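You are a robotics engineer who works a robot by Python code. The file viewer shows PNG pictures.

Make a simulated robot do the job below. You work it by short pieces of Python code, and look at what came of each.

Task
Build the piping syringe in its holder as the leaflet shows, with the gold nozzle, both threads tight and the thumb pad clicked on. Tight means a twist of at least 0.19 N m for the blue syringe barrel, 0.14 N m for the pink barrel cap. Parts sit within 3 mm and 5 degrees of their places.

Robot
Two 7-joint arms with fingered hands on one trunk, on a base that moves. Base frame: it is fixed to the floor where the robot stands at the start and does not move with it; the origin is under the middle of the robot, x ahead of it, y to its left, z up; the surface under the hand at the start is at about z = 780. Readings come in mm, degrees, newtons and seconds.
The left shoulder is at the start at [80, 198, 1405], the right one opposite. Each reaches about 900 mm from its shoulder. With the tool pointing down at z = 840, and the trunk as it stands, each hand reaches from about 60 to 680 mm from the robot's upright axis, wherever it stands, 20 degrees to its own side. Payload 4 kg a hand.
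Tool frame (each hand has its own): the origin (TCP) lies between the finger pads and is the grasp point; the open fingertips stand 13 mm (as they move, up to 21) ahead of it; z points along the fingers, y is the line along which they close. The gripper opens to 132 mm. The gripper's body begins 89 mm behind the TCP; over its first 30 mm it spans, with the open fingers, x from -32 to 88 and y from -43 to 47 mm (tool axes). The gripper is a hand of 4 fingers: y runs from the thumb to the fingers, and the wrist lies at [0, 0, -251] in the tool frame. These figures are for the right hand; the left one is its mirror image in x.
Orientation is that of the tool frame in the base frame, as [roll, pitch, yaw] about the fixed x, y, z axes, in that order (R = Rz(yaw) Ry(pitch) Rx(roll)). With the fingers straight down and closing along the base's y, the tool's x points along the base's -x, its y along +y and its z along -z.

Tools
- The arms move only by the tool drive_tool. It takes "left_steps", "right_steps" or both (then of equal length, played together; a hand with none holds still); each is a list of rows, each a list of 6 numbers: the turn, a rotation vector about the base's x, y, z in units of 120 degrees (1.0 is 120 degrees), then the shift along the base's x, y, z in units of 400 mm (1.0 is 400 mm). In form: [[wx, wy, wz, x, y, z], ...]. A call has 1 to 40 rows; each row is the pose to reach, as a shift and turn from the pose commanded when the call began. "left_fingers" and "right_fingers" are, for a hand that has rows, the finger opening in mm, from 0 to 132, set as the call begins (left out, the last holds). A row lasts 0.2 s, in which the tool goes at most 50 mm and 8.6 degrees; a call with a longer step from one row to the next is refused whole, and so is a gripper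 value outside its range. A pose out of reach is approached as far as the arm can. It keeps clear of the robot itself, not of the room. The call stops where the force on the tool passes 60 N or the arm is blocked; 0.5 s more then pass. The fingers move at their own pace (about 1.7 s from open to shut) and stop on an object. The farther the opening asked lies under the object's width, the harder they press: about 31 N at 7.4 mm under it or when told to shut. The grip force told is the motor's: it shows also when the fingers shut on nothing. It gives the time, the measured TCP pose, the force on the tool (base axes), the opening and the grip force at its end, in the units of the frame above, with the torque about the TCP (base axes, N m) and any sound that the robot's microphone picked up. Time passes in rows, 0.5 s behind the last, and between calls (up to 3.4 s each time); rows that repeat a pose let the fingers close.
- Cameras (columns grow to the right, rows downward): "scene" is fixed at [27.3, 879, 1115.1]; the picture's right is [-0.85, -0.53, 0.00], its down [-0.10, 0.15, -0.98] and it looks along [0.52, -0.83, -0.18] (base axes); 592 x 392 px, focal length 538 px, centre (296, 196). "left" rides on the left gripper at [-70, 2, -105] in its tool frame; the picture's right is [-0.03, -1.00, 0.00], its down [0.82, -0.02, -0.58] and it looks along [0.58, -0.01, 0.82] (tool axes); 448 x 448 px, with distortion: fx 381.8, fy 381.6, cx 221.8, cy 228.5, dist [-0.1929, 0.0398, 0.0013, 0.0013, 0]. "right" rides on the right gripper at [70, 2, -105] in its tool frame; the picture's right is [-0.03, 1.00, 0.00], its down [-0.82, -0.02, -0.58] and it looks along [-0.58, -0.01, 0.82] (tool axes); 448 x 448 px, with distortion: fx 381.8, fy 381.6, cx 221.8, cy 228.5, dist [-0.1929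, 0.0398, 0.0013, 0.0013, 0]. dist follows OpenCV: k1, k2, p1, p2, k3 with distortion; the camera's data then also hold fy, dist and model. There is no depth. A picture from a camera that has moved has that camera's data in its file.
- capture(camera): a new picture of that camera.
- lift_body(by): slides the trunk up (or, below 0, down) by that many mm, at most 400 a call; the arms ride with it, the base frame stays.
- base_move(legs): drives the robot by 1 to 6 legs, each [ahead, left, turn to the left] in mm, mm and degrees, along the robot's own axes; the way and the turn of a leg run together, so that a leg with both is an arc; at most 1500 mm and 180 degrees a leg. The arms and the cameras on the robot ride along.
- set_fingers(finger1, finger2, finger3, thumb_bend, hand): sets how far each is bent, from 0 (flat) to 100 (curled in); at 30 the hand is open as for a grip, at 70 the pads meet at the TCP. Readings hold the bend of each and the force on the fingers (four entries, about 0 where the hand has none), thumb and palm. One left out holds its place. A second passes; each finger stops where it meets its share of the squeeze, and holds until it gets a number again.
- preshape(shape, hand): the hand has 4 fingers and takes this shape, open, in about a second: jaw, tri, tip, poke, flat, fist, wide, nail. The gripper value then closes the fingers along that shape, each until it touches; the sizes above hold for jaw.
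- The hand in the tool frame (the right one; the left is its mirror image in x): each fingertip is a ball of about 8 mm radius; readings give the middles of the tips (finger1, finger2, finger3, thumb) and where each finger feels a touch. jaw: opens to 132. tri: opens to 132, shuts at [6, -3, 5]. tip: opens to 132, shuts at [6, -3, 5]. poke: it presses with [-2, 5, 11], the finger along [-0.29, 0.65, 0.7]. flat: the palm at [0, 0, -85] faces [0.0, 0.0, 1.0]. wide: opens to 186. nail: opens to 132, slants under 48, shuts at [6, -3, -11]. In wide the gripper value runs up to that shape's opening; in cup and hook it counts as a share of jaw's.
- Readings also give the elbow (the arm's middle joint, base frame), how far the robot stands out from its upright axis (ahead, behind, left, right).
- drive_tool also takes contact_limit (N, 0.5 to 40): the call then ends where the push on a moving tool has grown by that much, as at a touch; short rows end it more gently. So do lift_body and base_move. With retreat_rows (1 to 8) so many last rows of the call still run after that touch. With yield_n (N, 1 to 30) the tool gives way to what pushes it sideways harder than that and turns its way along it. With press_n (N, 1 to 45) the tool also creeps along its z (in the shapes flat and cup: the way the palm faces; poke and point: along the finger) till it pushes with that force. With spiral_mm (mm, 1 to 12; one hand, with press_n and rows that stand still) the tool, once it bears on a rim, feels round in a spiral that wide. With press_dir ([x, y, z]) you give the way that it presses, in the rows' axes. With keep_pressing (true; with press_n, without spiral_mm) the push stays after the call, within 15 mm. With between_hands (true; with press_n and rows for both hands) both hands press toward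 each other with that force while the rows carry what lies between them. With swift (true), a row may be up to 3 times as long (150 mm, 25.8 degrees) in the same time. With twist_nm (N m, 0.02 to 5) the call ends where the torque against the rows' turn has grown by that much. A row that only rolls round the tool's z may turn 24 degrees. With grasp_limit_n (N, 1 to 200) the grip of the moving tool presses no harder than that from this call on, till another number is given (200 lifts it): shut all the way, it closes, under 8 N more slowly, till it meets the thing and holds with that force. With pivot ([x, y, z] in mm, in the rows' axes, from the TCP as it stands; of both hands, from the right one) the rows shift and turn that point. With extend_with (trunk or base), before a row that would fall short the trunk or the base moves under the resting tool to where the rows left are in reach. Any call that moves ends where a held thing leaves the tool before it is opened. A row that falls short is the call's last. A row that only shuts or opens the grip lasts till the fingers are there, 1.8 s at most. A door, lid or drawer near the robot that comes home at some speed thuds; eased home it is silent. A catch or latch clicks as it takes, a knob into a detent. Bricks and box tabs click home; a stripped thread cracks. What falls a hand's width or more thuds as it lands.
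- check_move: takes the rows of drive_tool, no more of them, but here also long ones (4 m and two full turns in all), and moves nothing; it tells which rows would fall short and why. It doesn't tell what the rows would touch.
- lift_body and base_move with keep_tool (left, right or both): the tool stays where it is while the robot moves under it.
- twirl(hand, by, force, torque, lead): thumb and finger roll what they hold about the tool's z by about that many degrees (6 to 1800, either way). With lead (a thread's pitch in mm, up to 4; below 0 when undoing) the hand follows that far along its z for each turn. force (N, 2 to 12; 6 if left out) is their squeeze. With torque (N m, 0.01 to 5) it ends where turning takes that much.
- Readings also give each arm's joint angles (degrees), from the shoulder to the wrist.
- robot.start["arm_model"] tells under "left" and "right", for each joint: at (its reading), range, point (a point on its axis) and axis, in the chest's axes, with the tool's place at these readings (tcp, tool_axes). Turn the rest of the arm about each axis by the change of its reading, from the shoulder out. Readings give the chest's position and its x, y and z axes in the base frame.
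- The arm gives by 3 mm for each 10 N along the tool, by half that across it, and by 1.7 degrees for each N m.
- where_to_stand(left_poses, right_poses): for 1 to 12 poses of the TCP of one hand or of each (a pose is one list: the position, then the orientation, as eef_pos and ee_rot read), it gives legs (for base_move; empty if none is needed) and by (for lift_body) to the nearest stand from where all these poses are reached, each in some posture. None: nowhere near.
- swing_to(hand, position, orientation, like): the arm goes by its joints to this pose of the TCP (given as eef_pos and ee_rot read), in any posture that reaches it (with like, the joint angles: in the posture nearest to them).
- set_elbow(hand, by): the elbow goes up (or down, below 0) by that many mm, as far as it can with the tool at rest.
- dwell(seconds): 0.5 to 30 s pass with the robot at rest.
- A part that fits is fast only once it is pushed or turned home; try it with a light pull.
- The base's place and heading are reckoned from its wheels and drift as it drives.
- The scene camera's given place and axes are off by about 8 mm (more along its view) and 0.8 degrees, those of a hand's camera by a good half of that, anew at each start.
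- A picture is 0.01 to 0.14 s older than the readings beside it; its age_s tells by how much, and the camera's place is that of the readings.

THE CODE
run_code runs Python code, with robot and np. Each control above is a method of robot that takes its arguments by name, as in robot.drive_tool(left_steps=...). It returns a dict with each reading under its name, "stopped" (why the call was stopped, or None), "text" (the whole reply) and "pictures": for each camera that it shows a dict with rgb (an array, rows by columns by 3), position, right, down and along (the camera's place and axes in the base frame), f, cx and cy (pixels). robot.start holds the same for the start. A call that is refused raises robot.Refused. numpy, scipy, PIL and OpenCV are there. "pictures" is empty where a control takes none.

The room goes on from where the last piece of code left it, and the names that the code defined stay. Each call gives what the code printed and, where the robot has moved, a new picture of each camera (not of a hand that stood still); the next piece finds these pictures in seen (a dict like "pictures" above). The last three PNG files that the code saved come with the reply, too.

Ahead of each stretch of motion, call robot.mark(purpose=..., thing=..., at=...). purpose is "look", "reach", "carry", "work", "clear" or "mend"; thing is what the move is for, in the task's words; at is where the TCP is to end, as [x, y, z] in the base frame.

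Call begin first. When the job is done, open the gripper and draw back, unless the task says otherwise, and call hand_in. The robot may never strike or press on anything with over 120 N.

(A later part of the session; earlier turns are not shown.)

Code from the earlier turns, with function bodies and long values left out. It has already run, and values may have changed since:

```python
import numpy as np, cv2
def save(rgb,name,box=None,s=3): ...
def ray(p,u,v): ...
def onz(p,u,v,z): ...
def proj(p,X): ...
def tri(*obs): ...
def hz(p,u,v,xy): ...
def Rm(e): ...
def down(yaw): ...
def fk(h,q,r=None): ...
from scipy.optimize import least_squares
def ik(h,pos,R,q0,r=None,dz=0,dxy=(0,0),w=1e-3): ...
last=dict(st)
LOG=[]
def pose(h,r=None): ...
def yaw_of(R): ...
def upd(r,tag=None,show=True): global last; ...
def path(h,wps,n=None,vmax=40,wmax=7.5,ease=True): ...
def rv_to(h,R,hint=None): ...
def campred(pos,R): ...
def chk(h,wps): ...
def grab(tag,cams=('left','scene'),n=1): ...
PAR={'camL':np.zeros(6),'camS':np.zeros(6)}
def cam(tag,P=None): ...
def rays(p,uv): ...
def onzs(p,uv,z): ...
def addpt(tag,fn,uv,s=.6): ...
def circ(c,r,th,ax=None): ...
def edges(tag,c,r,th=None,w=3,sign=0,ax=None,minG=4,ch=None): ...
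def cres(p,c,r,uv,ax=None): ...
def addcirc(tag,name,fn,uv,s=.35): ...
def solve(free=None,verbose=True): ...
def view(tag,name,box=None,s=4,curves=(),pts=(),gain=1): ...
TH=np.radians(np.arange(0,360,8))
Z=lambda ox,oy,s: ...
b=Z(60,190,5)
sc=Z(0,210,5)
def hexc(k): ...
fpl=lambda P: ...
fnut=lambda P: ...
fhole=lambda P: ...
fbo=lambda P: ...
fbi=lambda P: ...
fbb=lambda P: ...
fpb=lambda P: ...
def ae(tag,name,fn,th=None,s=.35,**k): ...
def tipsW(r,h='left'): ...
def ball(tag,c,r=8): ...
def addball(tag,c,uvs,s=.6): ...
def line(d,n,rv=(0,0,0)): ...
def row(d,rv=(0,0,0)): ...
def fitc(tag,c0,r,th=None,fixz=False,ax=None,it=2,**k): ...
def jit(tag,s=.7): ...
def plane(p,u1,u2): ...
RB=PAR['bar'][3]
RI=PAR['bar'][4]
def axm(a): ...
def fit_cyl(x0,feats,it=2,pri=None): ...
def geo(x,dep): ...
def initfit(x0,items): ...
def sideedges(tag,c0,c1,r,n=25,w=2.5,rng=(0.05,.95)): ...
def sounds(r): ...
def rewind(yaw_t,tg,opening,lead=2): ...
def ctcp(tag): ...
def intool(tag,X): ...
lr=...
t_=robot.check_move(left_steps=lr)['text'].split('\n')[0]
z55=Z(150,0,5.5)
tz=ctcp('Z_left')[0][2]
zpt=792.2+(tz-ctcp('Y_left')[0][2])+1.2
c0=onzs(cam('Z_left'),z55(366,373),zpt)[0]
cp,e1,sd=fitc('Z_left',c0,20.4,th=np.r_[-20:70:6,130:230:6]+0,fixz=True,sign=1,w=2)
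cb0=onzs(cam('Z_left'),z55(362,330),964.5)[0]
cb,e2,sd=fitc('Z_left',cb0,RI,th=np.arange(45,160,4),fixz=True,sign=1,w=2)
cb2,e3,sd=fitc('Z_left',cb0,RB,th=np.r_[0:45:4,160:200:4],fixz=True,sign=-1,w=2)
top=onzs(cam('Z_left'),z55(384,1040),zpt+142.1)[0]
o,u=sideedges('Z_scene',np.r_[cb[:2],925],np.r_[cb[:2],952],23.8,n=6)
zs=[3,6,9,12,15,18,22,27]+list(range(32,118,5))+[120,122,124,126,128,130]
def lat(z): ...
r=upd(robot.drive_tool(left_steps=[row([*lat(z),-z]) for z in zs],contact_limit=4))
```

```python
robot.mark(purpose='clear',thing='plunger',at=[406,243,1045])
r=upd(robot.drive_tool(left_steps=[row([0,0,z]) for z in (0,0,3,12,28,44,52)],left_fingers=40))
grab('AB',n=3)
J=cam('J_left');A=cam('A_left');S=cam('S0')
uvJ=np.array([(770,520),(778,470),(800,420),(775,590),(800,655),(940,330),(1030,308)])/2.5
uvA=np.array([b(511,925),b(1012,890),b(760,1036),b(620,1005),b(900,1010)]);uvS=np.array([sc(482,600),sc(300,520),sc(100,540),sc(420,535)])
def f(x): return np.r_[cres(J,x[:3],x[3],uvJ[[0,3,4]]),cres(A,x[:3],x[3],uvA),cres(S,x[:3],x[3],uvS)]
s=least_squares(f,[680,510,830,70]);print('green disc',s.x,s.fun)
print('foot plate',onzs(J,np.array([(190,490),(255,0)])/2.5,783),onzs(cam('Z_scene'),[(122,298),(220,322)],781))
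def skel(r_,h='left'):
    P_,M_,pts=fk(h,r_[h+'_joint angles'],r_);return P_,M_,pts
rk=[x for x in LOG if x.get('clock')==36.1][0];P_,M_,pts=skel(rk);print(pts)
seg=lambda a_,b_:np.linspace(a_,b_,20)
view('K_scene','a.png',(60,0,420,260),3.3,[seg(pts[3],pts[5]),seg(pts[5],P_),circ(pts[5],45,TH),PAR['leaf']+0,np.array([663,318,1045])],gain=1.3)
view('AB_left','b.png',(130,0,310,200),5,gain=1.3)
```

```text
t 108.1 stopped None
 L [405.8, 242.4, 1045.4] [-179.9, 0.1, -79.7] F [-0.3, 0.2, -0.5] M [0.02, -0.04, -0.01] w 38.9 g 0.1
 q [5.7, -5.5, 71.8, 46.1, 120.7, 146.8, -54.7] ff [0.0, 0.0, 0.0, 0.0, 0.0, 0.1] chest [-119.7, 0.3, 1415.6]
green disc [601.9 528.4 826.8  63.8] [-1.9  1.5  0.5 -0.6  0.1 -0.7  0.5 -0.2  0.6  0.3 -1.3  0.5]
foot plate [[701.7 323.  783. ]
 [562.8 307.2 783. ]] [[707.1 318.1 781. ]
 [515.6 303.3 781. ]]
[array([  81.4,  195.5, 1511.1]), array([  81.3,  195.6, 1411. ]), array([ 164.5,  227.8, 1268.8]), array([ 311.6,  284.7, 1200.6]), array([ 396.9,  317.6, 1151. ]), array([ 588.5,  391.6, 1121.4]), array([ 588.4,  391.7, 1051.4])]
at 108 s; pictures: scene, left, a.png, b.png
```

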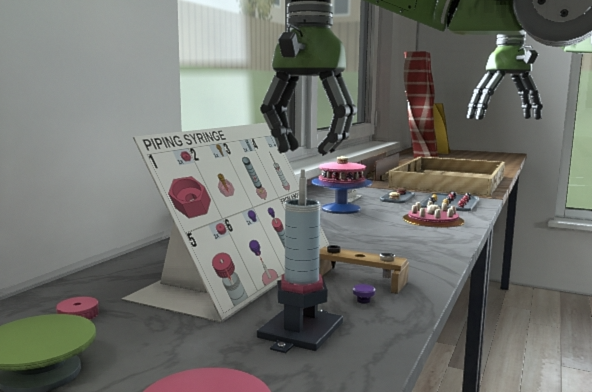

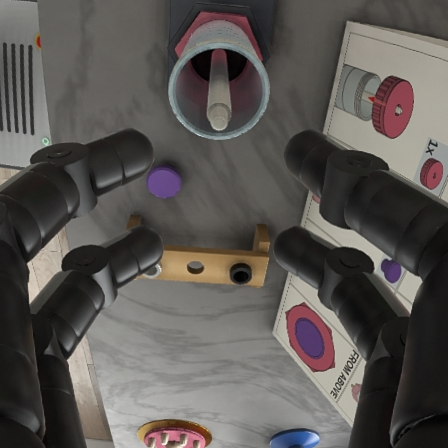

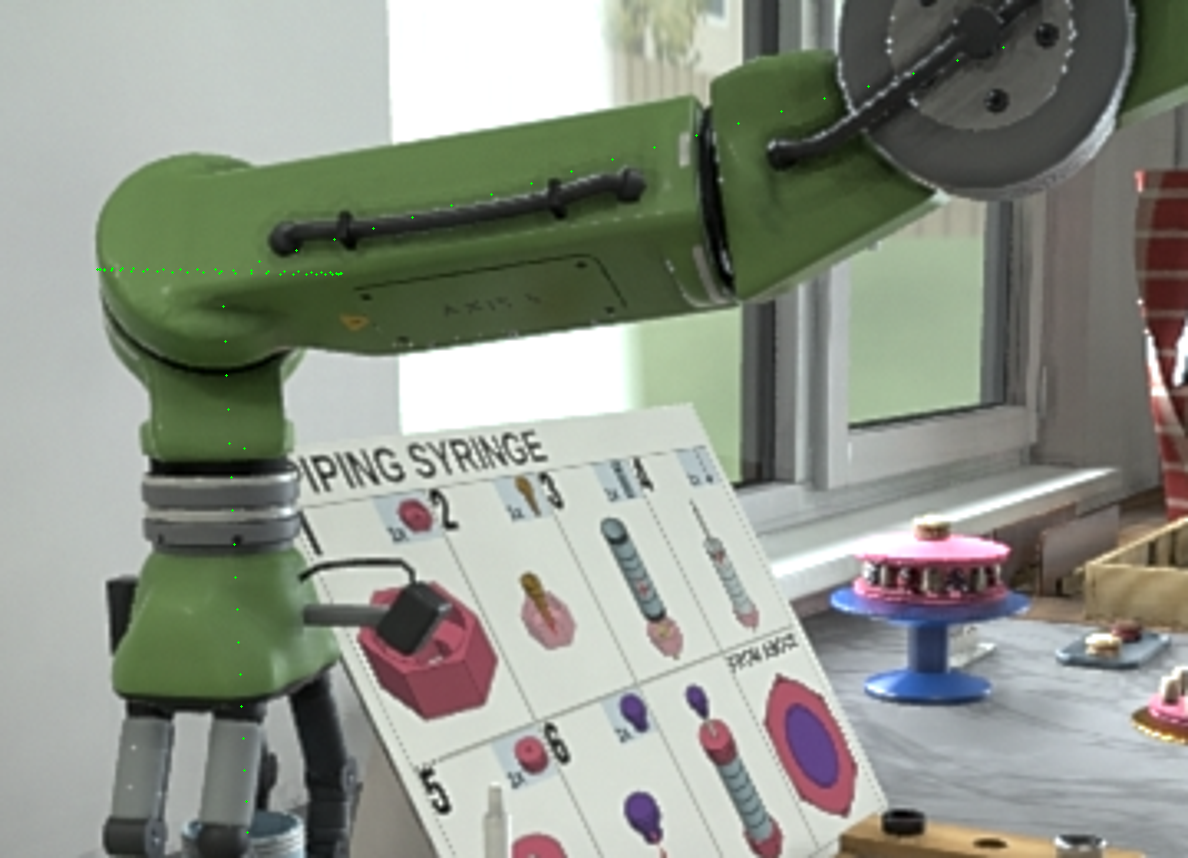

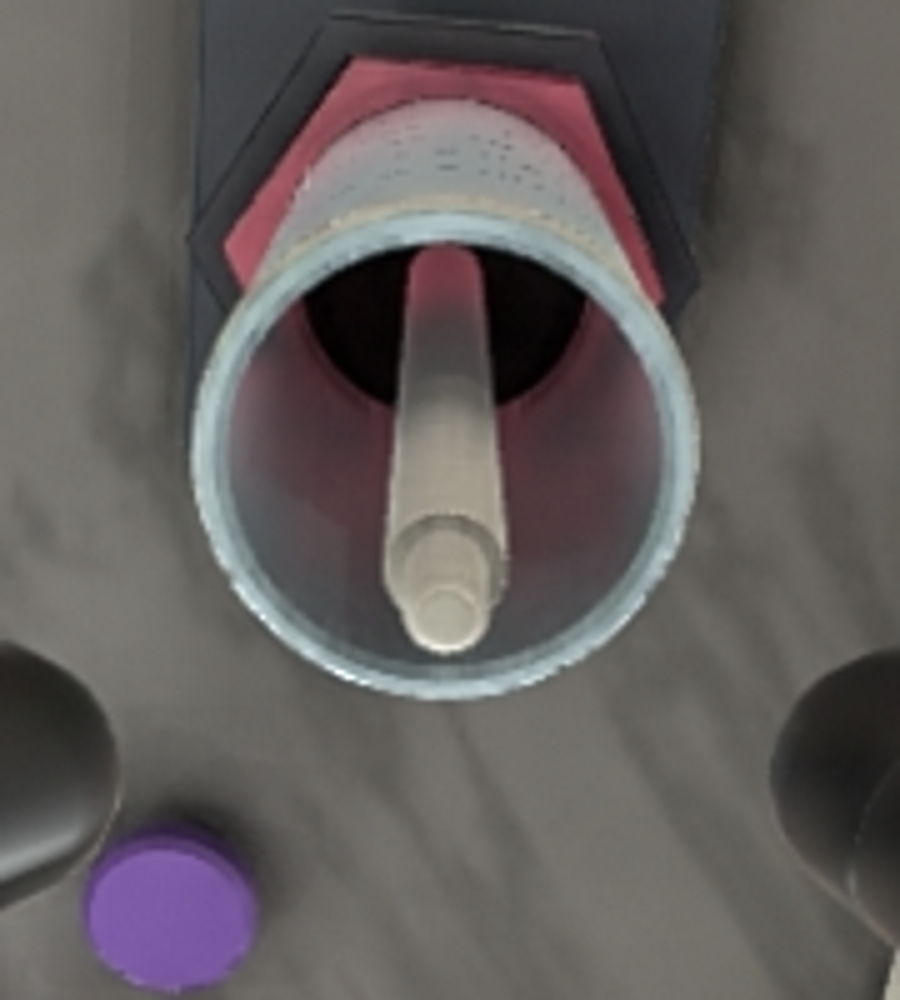

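```python
print('wall',onzs(J,np.array([(150,835),(880,972)])/2.5,780))
for dx,dy,dz in ((210,170,-60),(210,170,-80),(210,170,-100),(190,170,-100),(230,170,-70)):
    P=np.array([711.7-dx,397.1-dy,793.5-dz])
    r=chk('left',[(P+[-20,0,70],[0,0,110]),(P,[0,0,110]),(P+[8,0,-5],[0,0,110])])
    q,e=ik('left',P,down(30),[0,30,20,30,150,100,60],last);_,_,pts=fk('left',q,last);pts=[x+[dx,dy,dz] for x in pts]
    cor=np.array([663,318,1045.]);sg=np.linspace(pts[4],pts[5],50)
    print(dx,dy,dz,r['text'].split('\n')[0][:150],q,round(e,1),'forearm axis to corner',np.linalg.norm(sg-cor,axis=1).min().round(),'elbow',pts[3])
# the later stand for the holder
for sx,sy in ((-90,80),(-90,170),(-124,100)):
    dx,dy=sx+124.6,sy-.7
    P=np.array([404.5-dx,259.5-dy,1050])
    r=chk('left',[(P,[0,0,100]),(P,[0,0,205]),(P-[0,0,80],[0,0,205])]+[(P-[0,0,80],[0,0,205-a_]) for a_ in range(30,331,30)]+[(np.array([373-dx,111-dy,900]),[0,0,60]),(np.array([373-dx,111-dy,798]),[0,0,60])])
    print(sx,sy,r['text'].split('\n')[0][:200])
```

```text
wall [[879.2 333.9 780. ]
 [845.3 674.8 780. ]]
210 170 -60 every row is in reach [  3.1  37.8  12.   28.3 152.1  93.4  88.9] 0.0 forearm axis to corner 77.0 elbow [ 421.   380.8 1142.7]
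210 170 -80 every row is in reach [  3.1  34.2  17.1  31.1 149.7  99.2  86.4] 0.0 forearm axis to corner 77.0 elbow [ 414.4  380.5 1120.4]
210 170 -100 every row is in reach [  3.1  31.6  21.4  33.3 147.3 104.3  84.1] 0.0 forearm axis to corner 76.0 elbow [ 410.1  380.3 1100.7]
190 170 -100 every row is in reach [  3.   41.2  13.6  27.4 149.8  98.7  86.7] 0.0 forearm axis to corner 77.0 elbow [ 414.8  381.1 1122.1]
230 170 -70 every row is in reach [  3.2  27.1  21.2  35.7 148.7 101.3  85.3] 0.0 forearm axis to corner 76.0 elbow [ 412.4  379.8 1112. ]
-90 80 every row is in reach
-90 170 every row is in reach
-124 100 every row is in reach
at 108 s; pictures: scene
```

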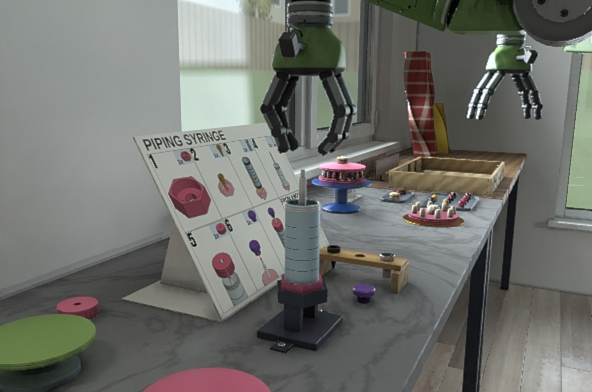

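```python
dx,dy=255,170
P=np.array([711.7-dx,397.1-dy,793.5])
r=chk('left',[(P+[-20,0,70],[0,0,110]),(P,[0,0,110]),(P+[10,0,-5],[0,0,110])]);t_=r['text'].split('\n')[0];print(t_)
q,e=ik('left',P,down(30),[0,30,20,30,150,100,60],last);print(q,e)
assert 'every row' in t_
robot.mark(purpose='reach',thing='pink barrel cap',at=[711.7,397.1,794])
r=upd(robot.base_move(legs=[[dx,dy,0]]));print(r['robot x, y, heading'],r['right_eef_pos'],sounds(r))
grab('AC',n=2)
view('AC_left','a.png',None,2,[circ(PAR['cap'][:3],PAR['cap'][3],TH),PAR['leaf'],np.array([663,318,1045.])],gain=1.3)
```

```text
every row is in reach
[  3.4  28.8  12.5  32.1 154.6  87.3  91. ] 1.7732188244726585e-05
t 110.8 stopped None
 L [662.4, 410.8, 1045.1] [-180.0, 0.1, -79.8] F [0.0, -0.1, 0.4] M [0.0, -0.01, -0.01] w 38.9 g 0.0
 q [5.7, -5.4, 71.7, 46.0, 120.7, 146.8, -54.7] ff [0.0, 0.0, 0.1, 0.1, 0.1, 0.1] chest [136.7, 169.0, 1416.6]
[132.6, 169.6, 0.1] [540.9, -273.9, 1066.2] []
at 111 s; pictures: scene, right, left, a.png
```

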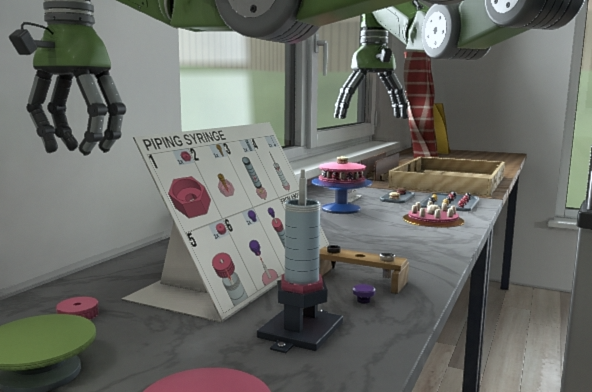

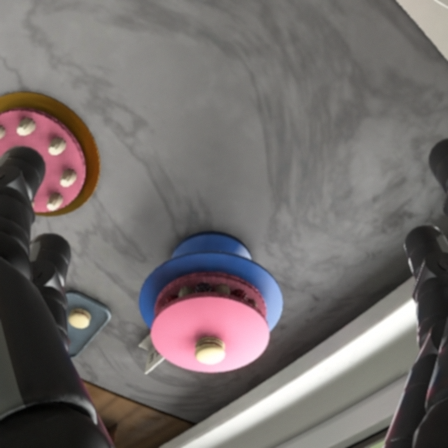

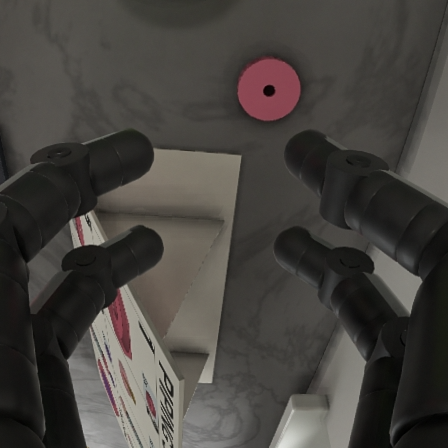

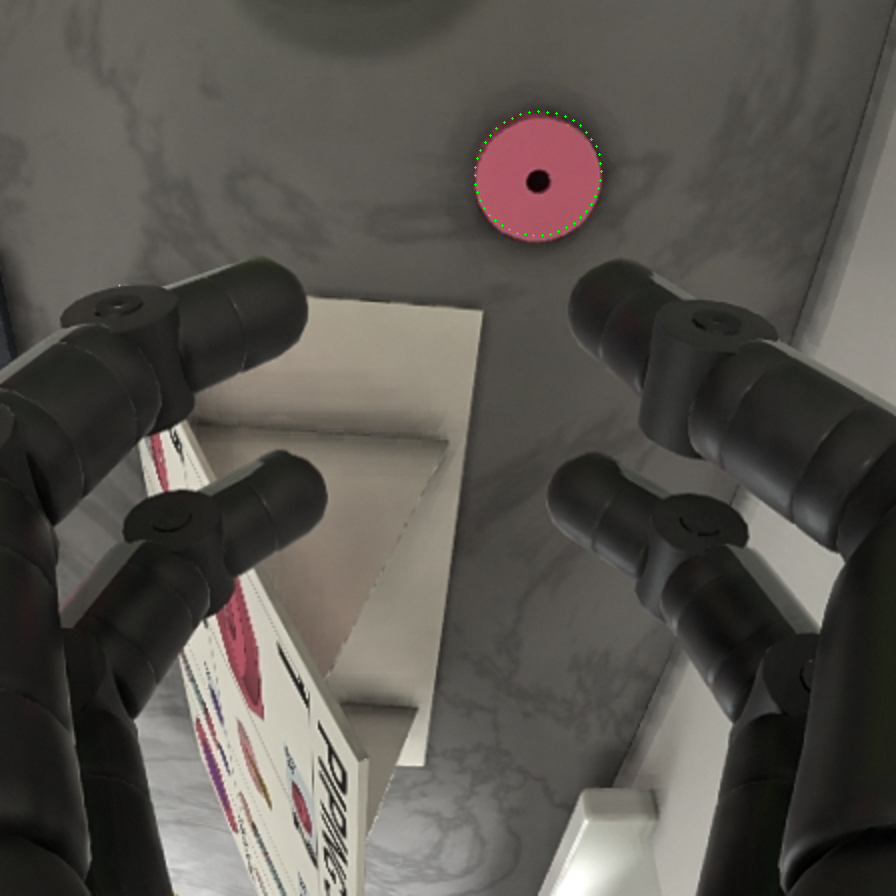

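```python
c,e,sd=fitc('AC_left',onzs(cam('AC_left'),(538.5/2,179/2),796.9)[0],28.9,fixz=True,sign=-1,w=3,ch=[1,0,0]);print(c,sd,ctcp('AC_left')[0])
Rt=down(20);v=rv_to('left',Rt)
lr=path('left',[([695,403,950],v*.55),([c[0],c[1],828],v)],vmax=28)
t_=robot.check_move(left_steps=lr)['text'].split('\n')[0];print(len(lr),t_);assert 'every row' in t_
r=upd(robot.drive_tool(left_steps=lr,left_fingers=70))
grab('AD',n=3)
c,e,sd=fitc('AD_left',c,28.9,fixz=True,sign=-1,w=8,ch=[1,0,0],th=np.arange(-90,130,6));c2,e,sd=fitc('AD_left',c,28.9,sign=-1,w=3,ch=[1,0,0]);print(c,c2,sd,intool('AD_left',c),ctcp('AD_left')[0])
view('AD_left','a.png',(60,40,390,300),3.5,[circ(c,28.9,TH),circ(c,5.5,TH[::3])],[e],gain=1.3)
view('AD_scene','b.png',(0,60,240,340),4,gain=1.3)
```

```text
[712.3 394.7 796.9] 0.17948608729701093 [ 663.   410.7 1043.1]
16 every row is in reach
t 114.4 stopped None
 L [709.3, 393.8, 828.1] [-180.0, 0.3, 20.1] F [0.3, 0.5, -1.3] M [-0.01, 0.02, 0.0] w 69.8 g 0.0
 q [3.3, 25.0, 10.7, 48.1, 148.8, 101.1, 75.4] ff [0.1, 0.1, 0.0, 0.0, 0.0, 0.0] chest [134.6, 168.3, 1416.7]
[713.4 392.8 796.9] [713.5 392.9 796.7] 0.5543373088595461 [ 2.1  1.  30.3] [711.2 393.1 827.2]
at 114 s; pictures: scene, left, a.png, b.png
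```

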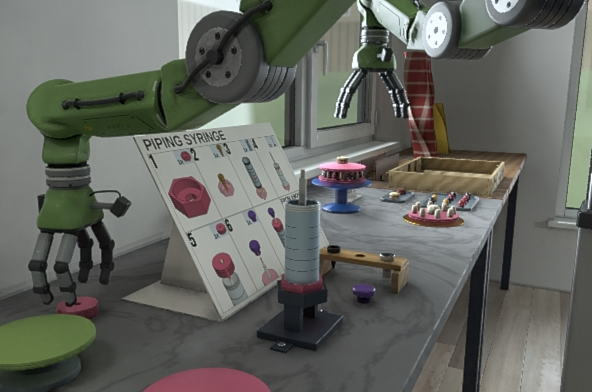

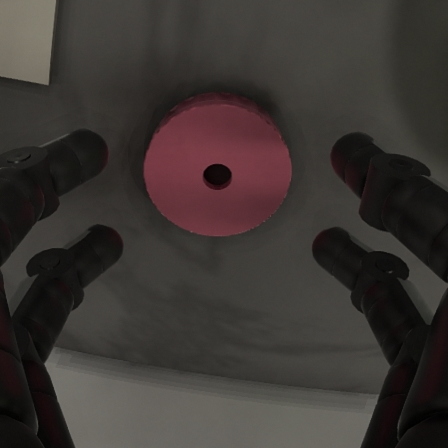

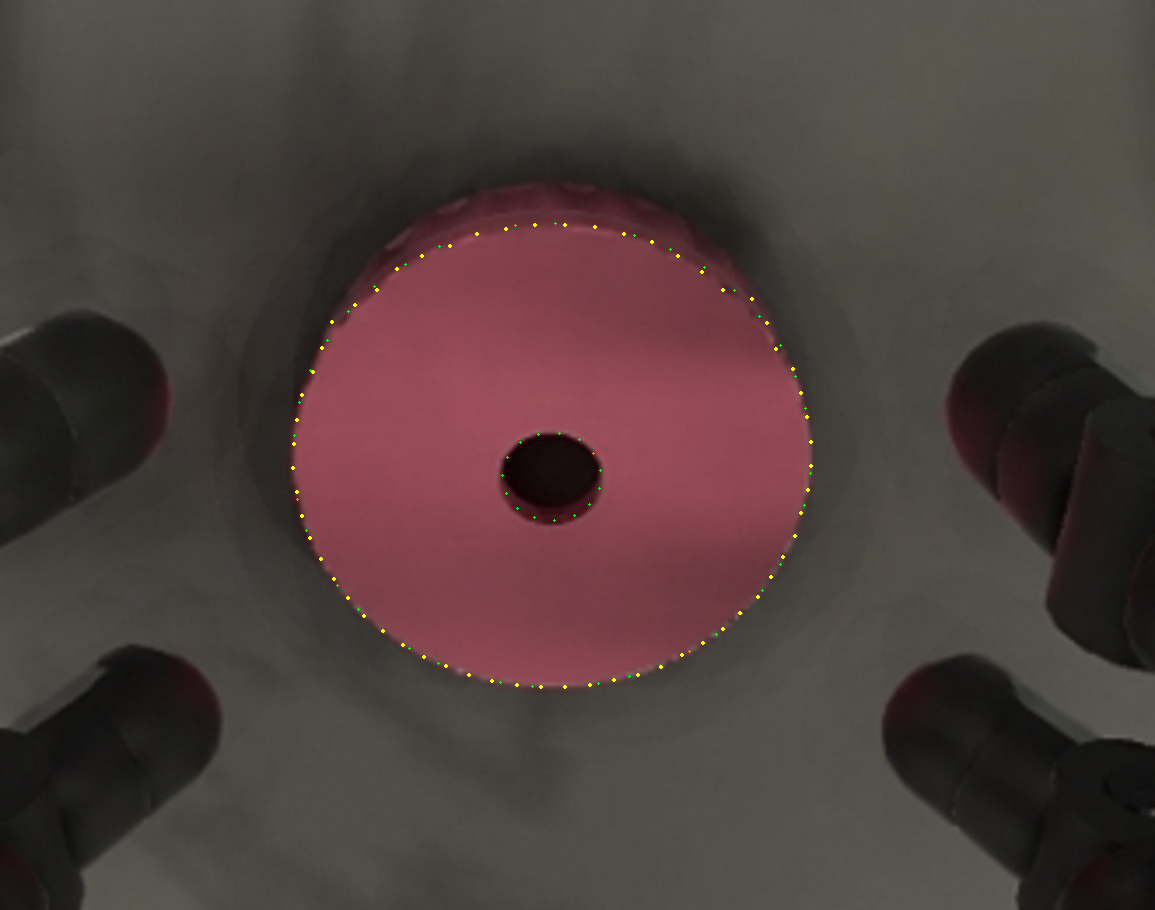

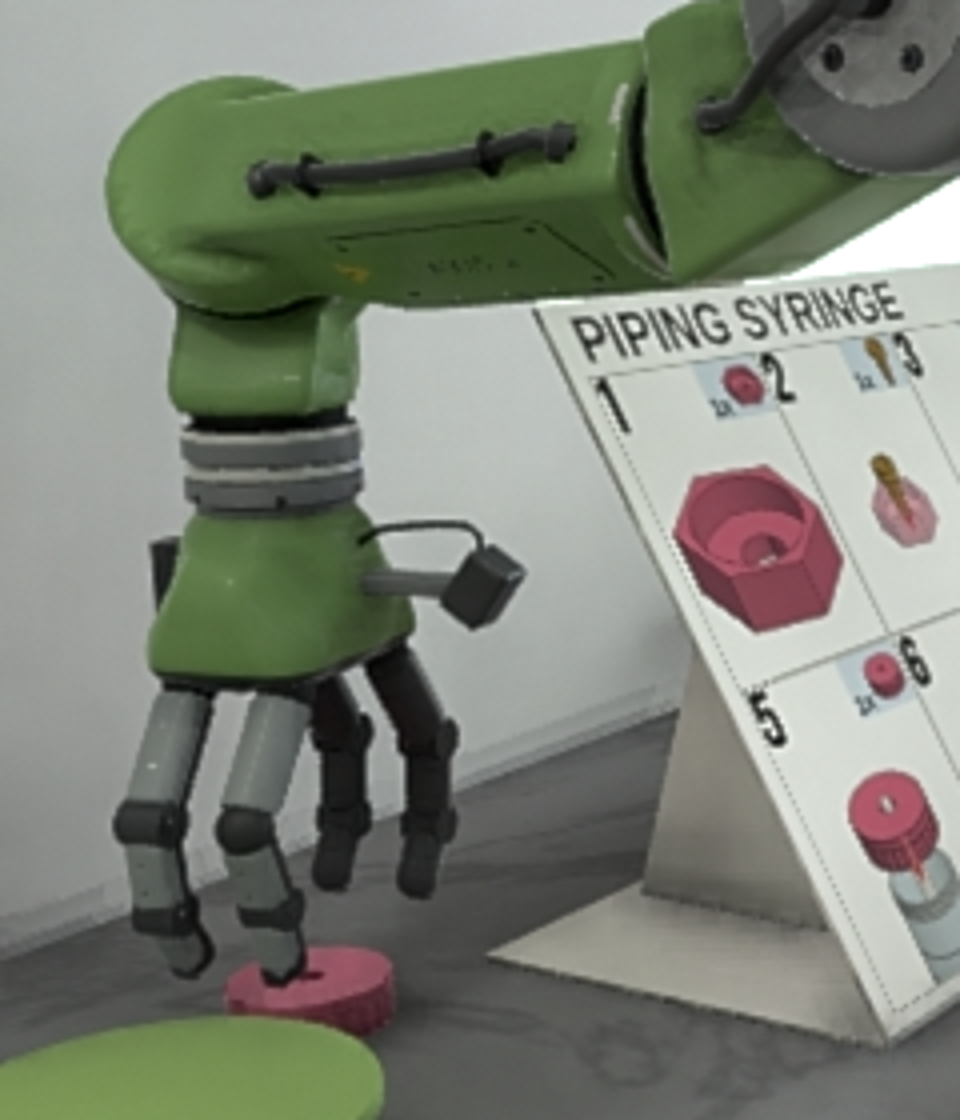

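```python
p,R=pose('left');d=R.apply([2.1,.5,0]);v=rv_to('left',down(20))
r=upd(robot.drive_tool(left_steps=[row([d[0]*f,d[1]*f,-32.5*g_],v*f) for f,g_ in ((.5,.15),(1,.4),(1,.7),(1,.9),(1,1))]))
r=upd(robot.drive_tool(left_steps=[row([0,0,0])]*2,left_fingers=0,grasp_limit_n=20));print(r['left_fingertips'],[l for l in r['text'].split('\n') if 'touch' in l])
grab('AE',n=2)
view('AE_left','a.png',(60,60,390,320),3.5,gain=1.5)
view('AE_scene','b.png',(0,200,160,340),6,gain=1.3)
```

```text
t 115.9 stopped None
 L [712.3, 394.2, 794.4] [-179.9, -0.2, 20.1] F [-0.3, 0.4, -0.4] M [0.03, 0.04, 0.0] w 69.8 g 0.0
 q [3.2, 30.2, 4.7, 41.7, 152.9, 91.0, 79.9] ff [0.0, 0.1, 0.1, 0.1, 0.1, 0.1] chest [134.6, 168.3, 1416.7]
t 117.7 stopped None
 L [712.5, 394.2, 794.4] [-179.9, -0.2, 20.1] F [-0.6, -0.9, -0.2] M [0.02, 0.02, 0.0] w 40.2 g 20.3
 q [3.2, 30.1, 4.7, 41.7, 152.9, 91.0, 79.9] ff [18.8, 18.4, 18.0, 0.0, 17.4, 0.0] chest [134.7, 168.3, 1416.7]
[[-18.0, 28.8, 5.0], [18.0, 28.6, 5.9], [17.7, -26.3, 4.8], [-18.4, -26.7, 5.2]] ['left_touch: [[-15.8, 24.0, 3.9], [16.4, 25.8, 3.8], [16.0, -22.9, 4.6], [-16.2, -23.2, 4.6]]']
at 118 s; pictures: scene, left, a.png, b.png
```

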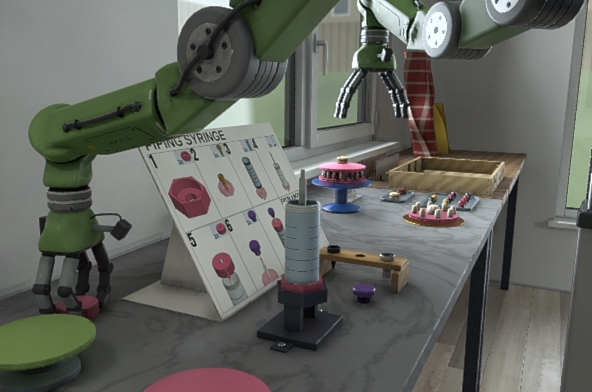

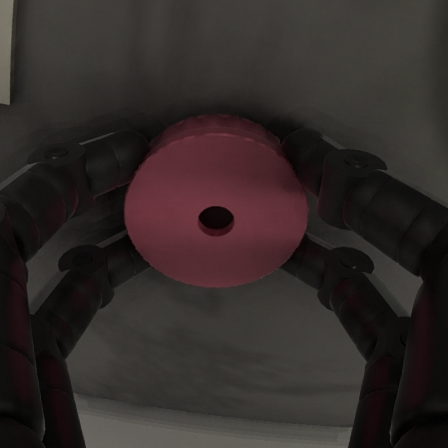

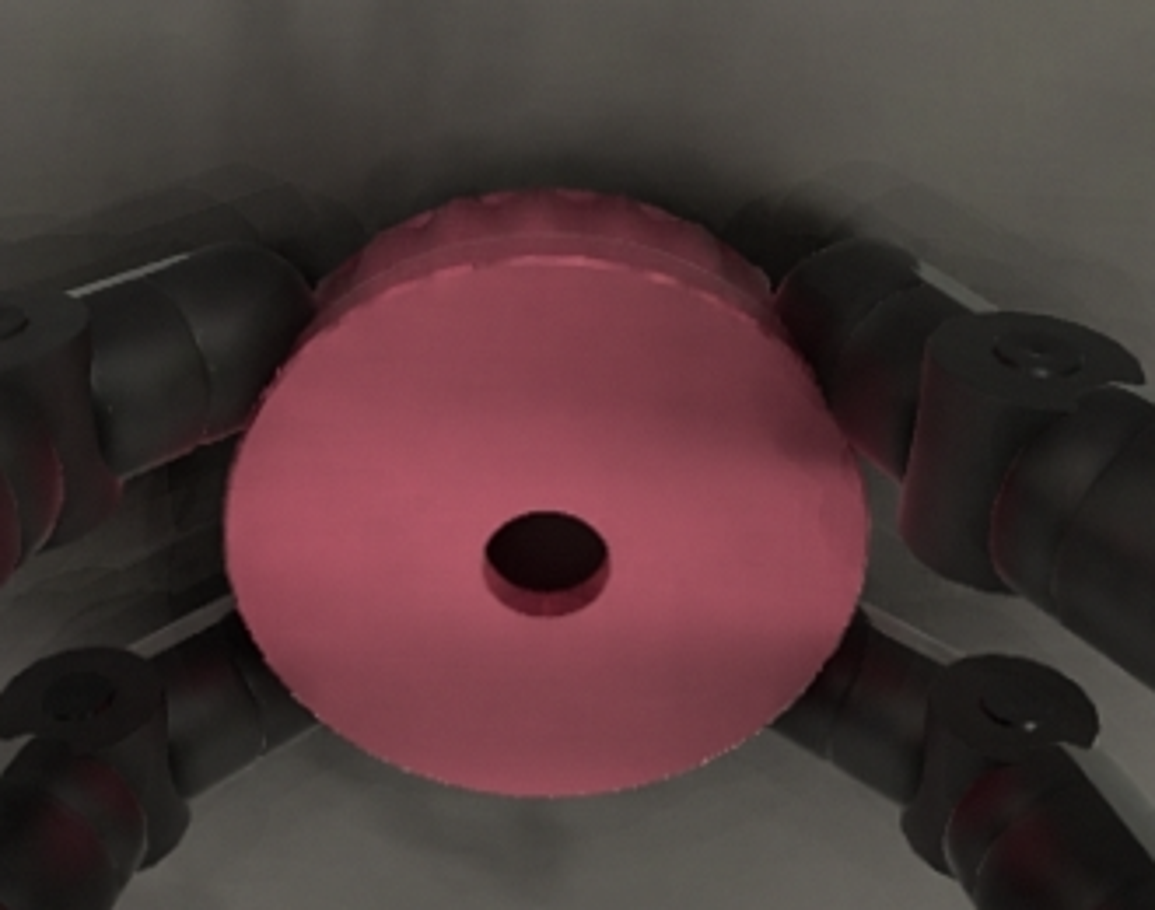

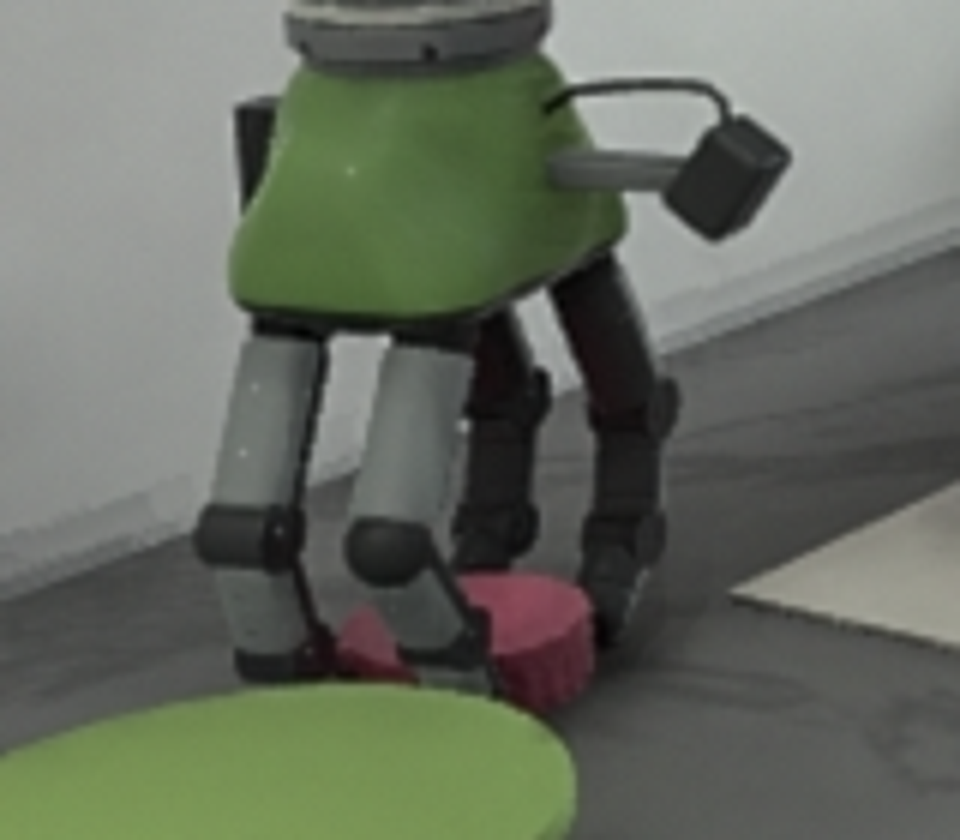

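```python
robot.mark(purpose='carry',thing='pink barrel cap',at=[404.5,259.5,972])
Rt=down(122);v=rv_to('left',Rt)
lr=path('left',[([708,398,880],v*.04),([682,403,990],v*.35),([650,402,1048],v)],vmax=30)
t_=robot.check_move(left_steps=lr)['text'].split('\n')[0];print(len(lr),t_);assert 'every row' in t_
r=upd(robot.drive_tool(left_steps=lr));assert not r['stopped']
p,R=pose('left');leg=np.array([404.8,258.5])-p[:2];print(leg)
r=upd(robot.base_move(legs=[[float(leg[0]),float(leg[1]),0]]));print(r['robot x, y, heading'],sounds(r))
grab('AF',n=3)
view('AF_left','a.png',(90,0,350,320),3.5,[circ(np.r_[404.4,260,964.5],RB,TH),circ(*fnut(PAR),TH),PAR['s1'],PAR['s2']],gain=1.3)
view('AF_scene','b.png',(245,90,365,240),7,gain=1.2)
```

```text
19 every row is in reach
t 122.2 stopped None
 L [650.8, 401.0, 1048.4] [-179.7, -0.2, 121.5] F [-0.2, 0.6, -0.1] M [0.01, -0.03, -0.01] w 39.9 g 19.6
 q [4.8, -3.0, 60.9, 60.1, 104.7, 165.1, 131.5] ff [19.5, 20.4, 19.6, 0.1, 20.2, 0.0] chest [134.2, 168.3, 1416.7]
[-246.  -142.5]
t 124.7 stopped None
 L [401.7, 258.4, 1049.7] [179.9, -0.2, 121.8] F [-0.1, 0.8, -0.8] M [-0.02, 0.05, 0.0] w 39.9 g 20.8
 q [4.7, -3.0, 60.5, 60.8, 104.7, 165.0, 131.9] ff [20.1, 20.4, 20.3, 0.1, 20.0, 0.0] chest [-114.8, 23.4, 1415.9]
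[-114.4, 24.5, -0.1] []
at 125 s; pictures: scene, right, left, a.png, b.png
```

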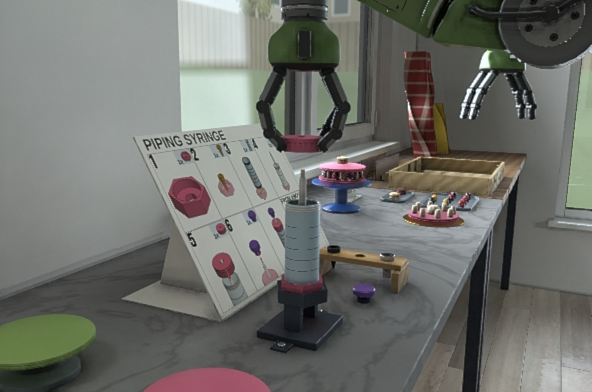

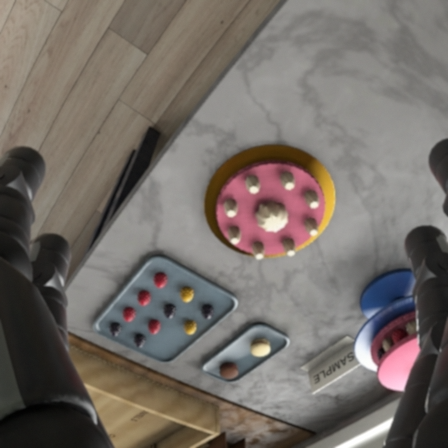

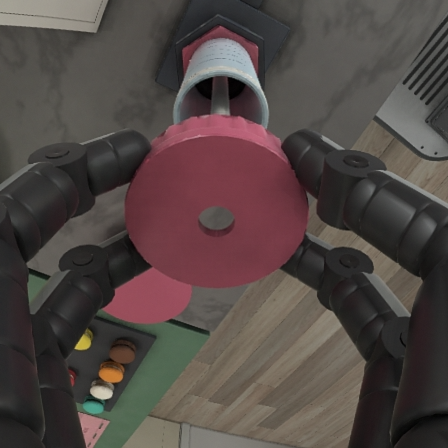

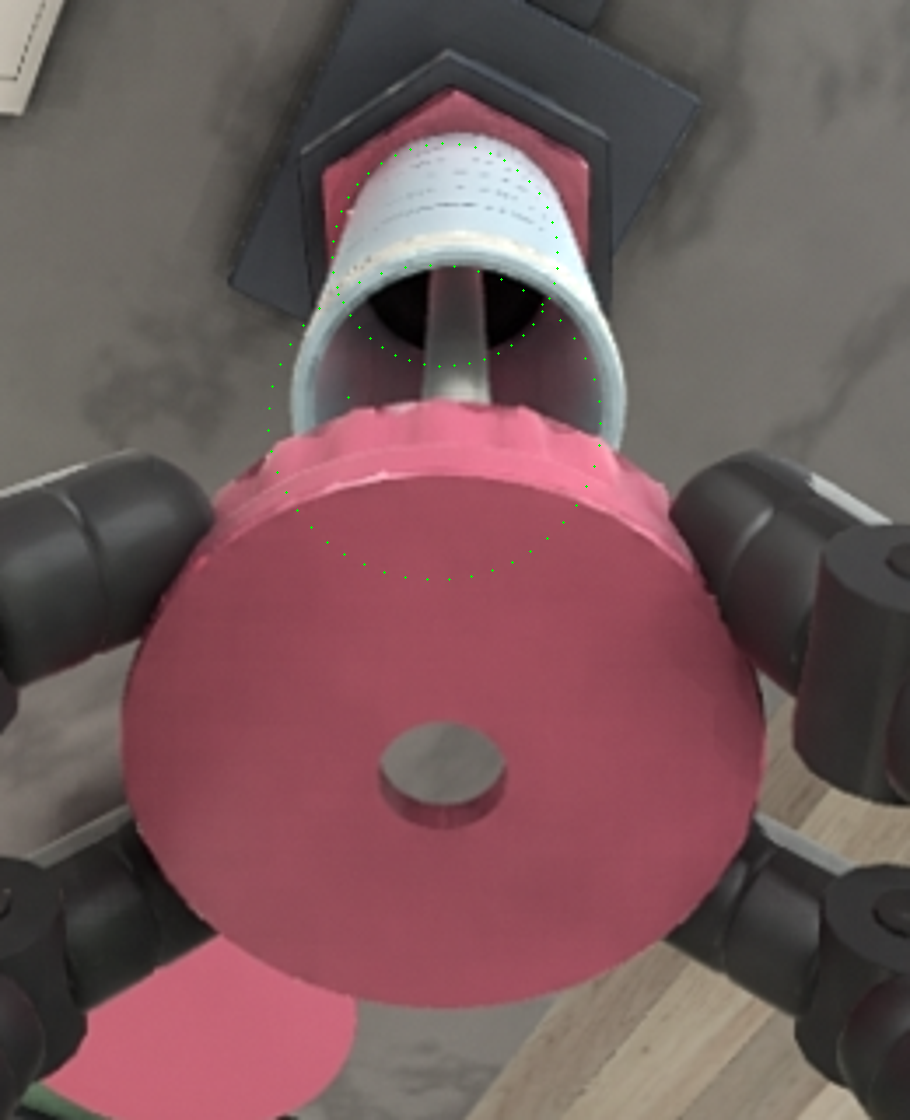

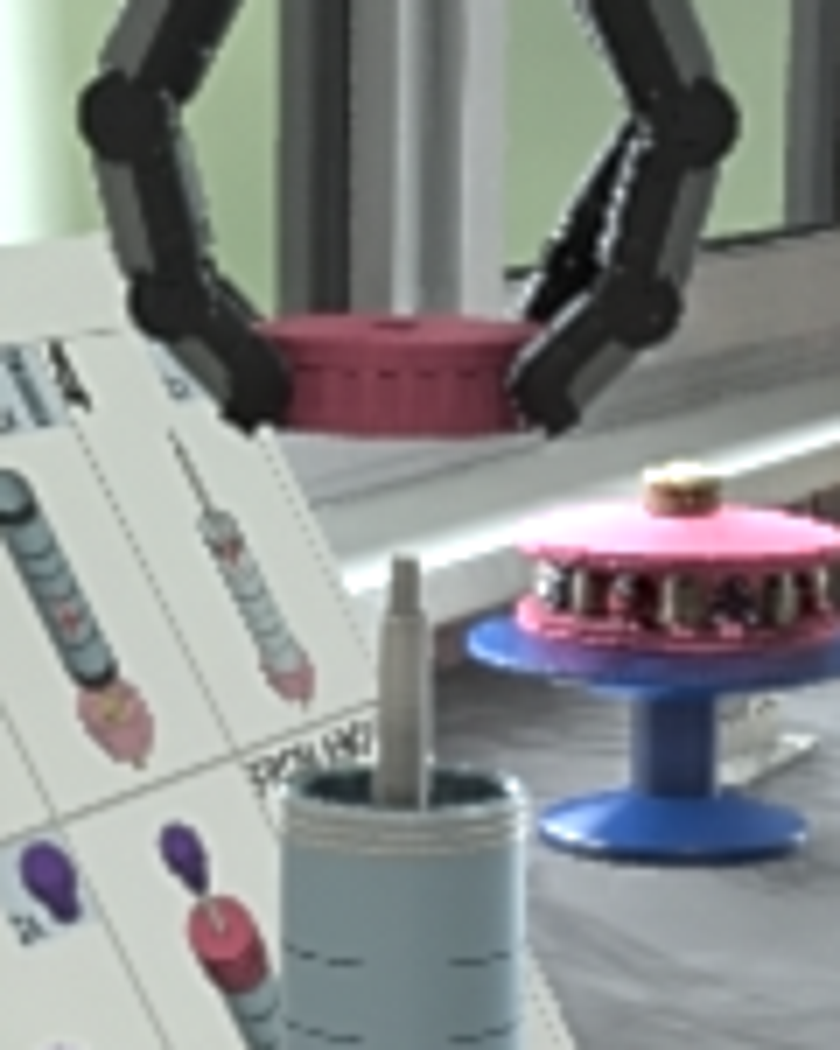

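```python
f35=Z(90,0,3.5)
# rod against barrel, from the picture after the plunger went in
ab=Z(130,0,5)
cb,e,sd=fitc('AB_left',onzs(cam('AB_left'),ab(447,455),964.5)[0],RB,th=np.r_[-190:15:5],sign=-1,w=3);cbz,e,sd2=fitc('AB_left',onzs(cam('AB_left'),ab(447,455),964.5)[0],RB,th=np.r_[-190:15:5],fixz=True,sign=-1,w=3);print('AB barrel',cb,cbz,sd,sd2)
S=cam('AF_scene');s7=Z(245,90,7);rt=hz(S,*s7(405,556),cbz);bt=hz(S,*s7(403,792),cbz);print('scene rod top',rt,'barrel top',bt,'shoulder',hz(S,*s7(405,616),cbz))
H=rt[2]-bt[2];rod=onzs(cam('AB_left'),ab(446,619),964.5+H)[0];print('rod - barrel',rod-cbz)
cb,e1,sd=fitc('AF_left',onzs(cam('AF_left'),f35(459,412),964.5)[0],RI,th=np.arange(225,385,4),fixz=True,sign=1,w=4);print('barrel',cb,sd,len(e1))
cbo,e2,sd=fitc('AF_left',cb,RB,th=np.r_[205:250:4,-5:40:4],fixz=True,sign=-1,w=3);print('barrel outer',cbo,sd)
cn,e3,sd=fitc('AF_left',np.r_[cb[:2],857],24.2,th=np.arange(255,350,4),fixz=True,sign=-1,w=5,ch=[-.3,.7,.7]);print('nut',cn,sd)
P_,R_=ctcp('AF_left');print(P_)
cc,e4,sd=fitc('AF_left',P_+[0,0,3],28.9,th=np.arange(20,225,4),sign=-1,w=8,ch=[.8,-.4,-.4],it=3);print('cap',cc,sd,intool('AF_left',cc))
ch_,e5,sd=fitc('AF_left',cc,5.75,th=np.arange(220,385,10),fixz=True,sign=1,w=3,ch=[.8,-.4,-.4]);print('hole',ch_,sd)
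print('scene cap top',hz(S,*s7(397,324),cbz),'cap bottom',hz(S,*s7(397,437),cbz+[-14,25,0]))
view('AF_left','a.png',(110,20,330,300),4,[circ(cb,RI,TH),circ(cc,28.9,TH),circ(cc,5.75,TH[::2])],[e1,e2,e3,e4,e5],gain=1.3)
```

```text
AB barrel [402.6 259.  965. ] [402.6 258.8 964.5] 0.21682790467910446 0.22334279785801073
scene rod top [ 404.7  260.  1010.4] barrel top [404.4 259.8 964.2] shoulder [404.5 259.9 998.7]
rod - barrel [-0.   0.7 46.2]
barrel [403.3 255.3 964.5] 1.1368069372529928 40
barrel outer [403.6 254.8 964.5] 0.34369066002337273
nut [403.1 255.4 857. ] 0.18626190984677624
[ 401.9  257.9 1049.9]
cap [ 402.9  258.7 1053.8] 0.16218211743451105 [ 0.2  1.3 -3.9]
hole [ 402.8  258.8 1053.8] 0.1786519592627541
scene cap top [ 406.6  261.2 1054.7] cap bottom [ 391.6  285.6 1036.3]
at 125 s; pictures: a.png
```

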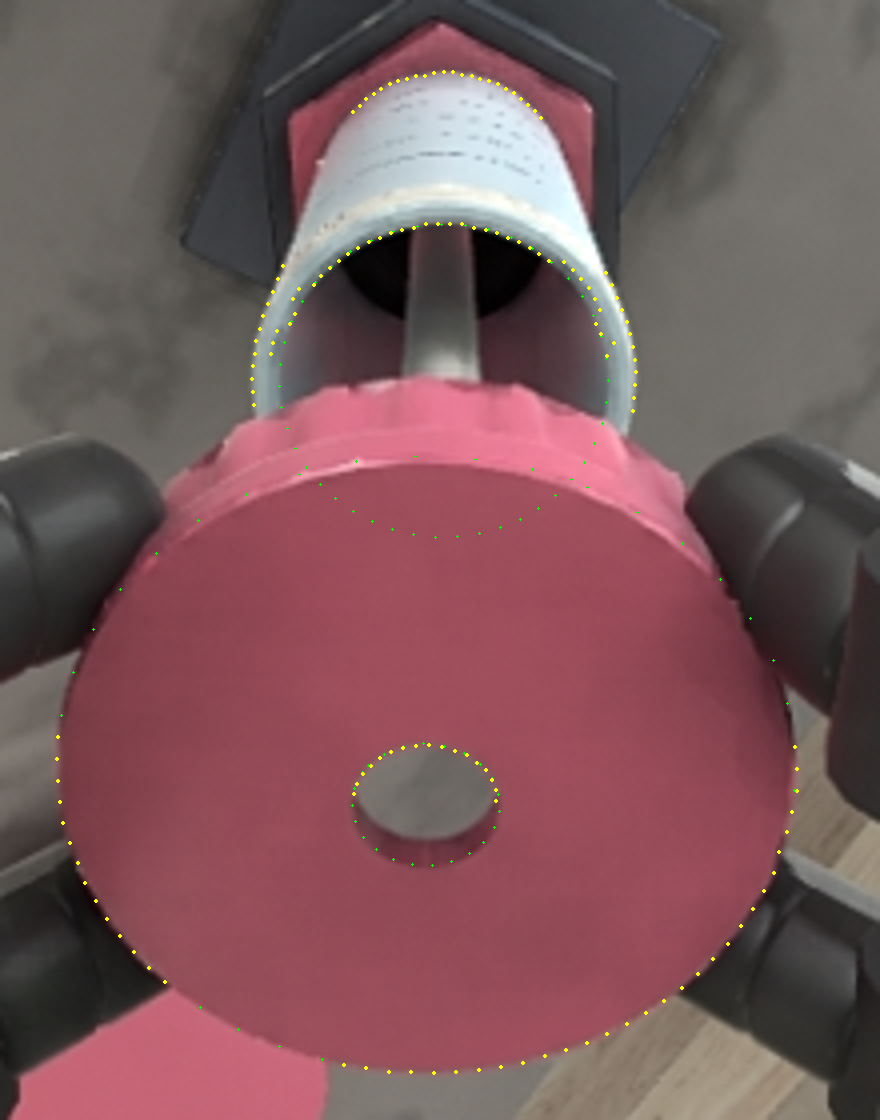

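```python
p,R=pose('left');v=rv_to('left',down(121.8));v=np.degrees((down(yaw_of(R_))*R_.inv()).as_rotvec());print(v)
d=np.array([.4,-3.1])
zs=[4,9,14,19,24,29,34,39,43,46,49,52,55,59,63,67,70,72,74,76,78,80,82,84]
r=upd(robot.drive_tool(left_steps=[row([*(d*min(1,z/14)),-z],v*min(1,z/14)) for z in zs],contact_limit=3.5));print(sounds(r))
grab('AG',n=3)
view('AG_left','a.png',(90,20,350,340),3.5,gain=1.3)
view('AG_scene','b.png',(255,140,355,250),9,gain=1.2)
```

```text
[-0.2 -0.1  0. ]
t 129.2 stopped stopped in row 20 (left hand): the force on the tool changed by as much as was asked; the commanded pose now lies on the row's line, as far along as the tool got
 L [404.6, 255.6, 978.4] [-179.9, -0.1, 121.8] F [0.3, -0.5, 0.7] M [-0.03, -0.01, 0.04] w 40.2 g 19.5
 q [4.2, 1.8, 39.2, 71.5, 119.9, 147.8, 147.6] ff [20.4, 21.8, 22.0, 0.0, 22.7, 0.0] chest [-111.3, 24.0, 1418.7]
["left joints allow a turn about the tool's z of: [340.0, -30.0]"]
at 129 s; pictures: scene, left, a.png, b.png
```

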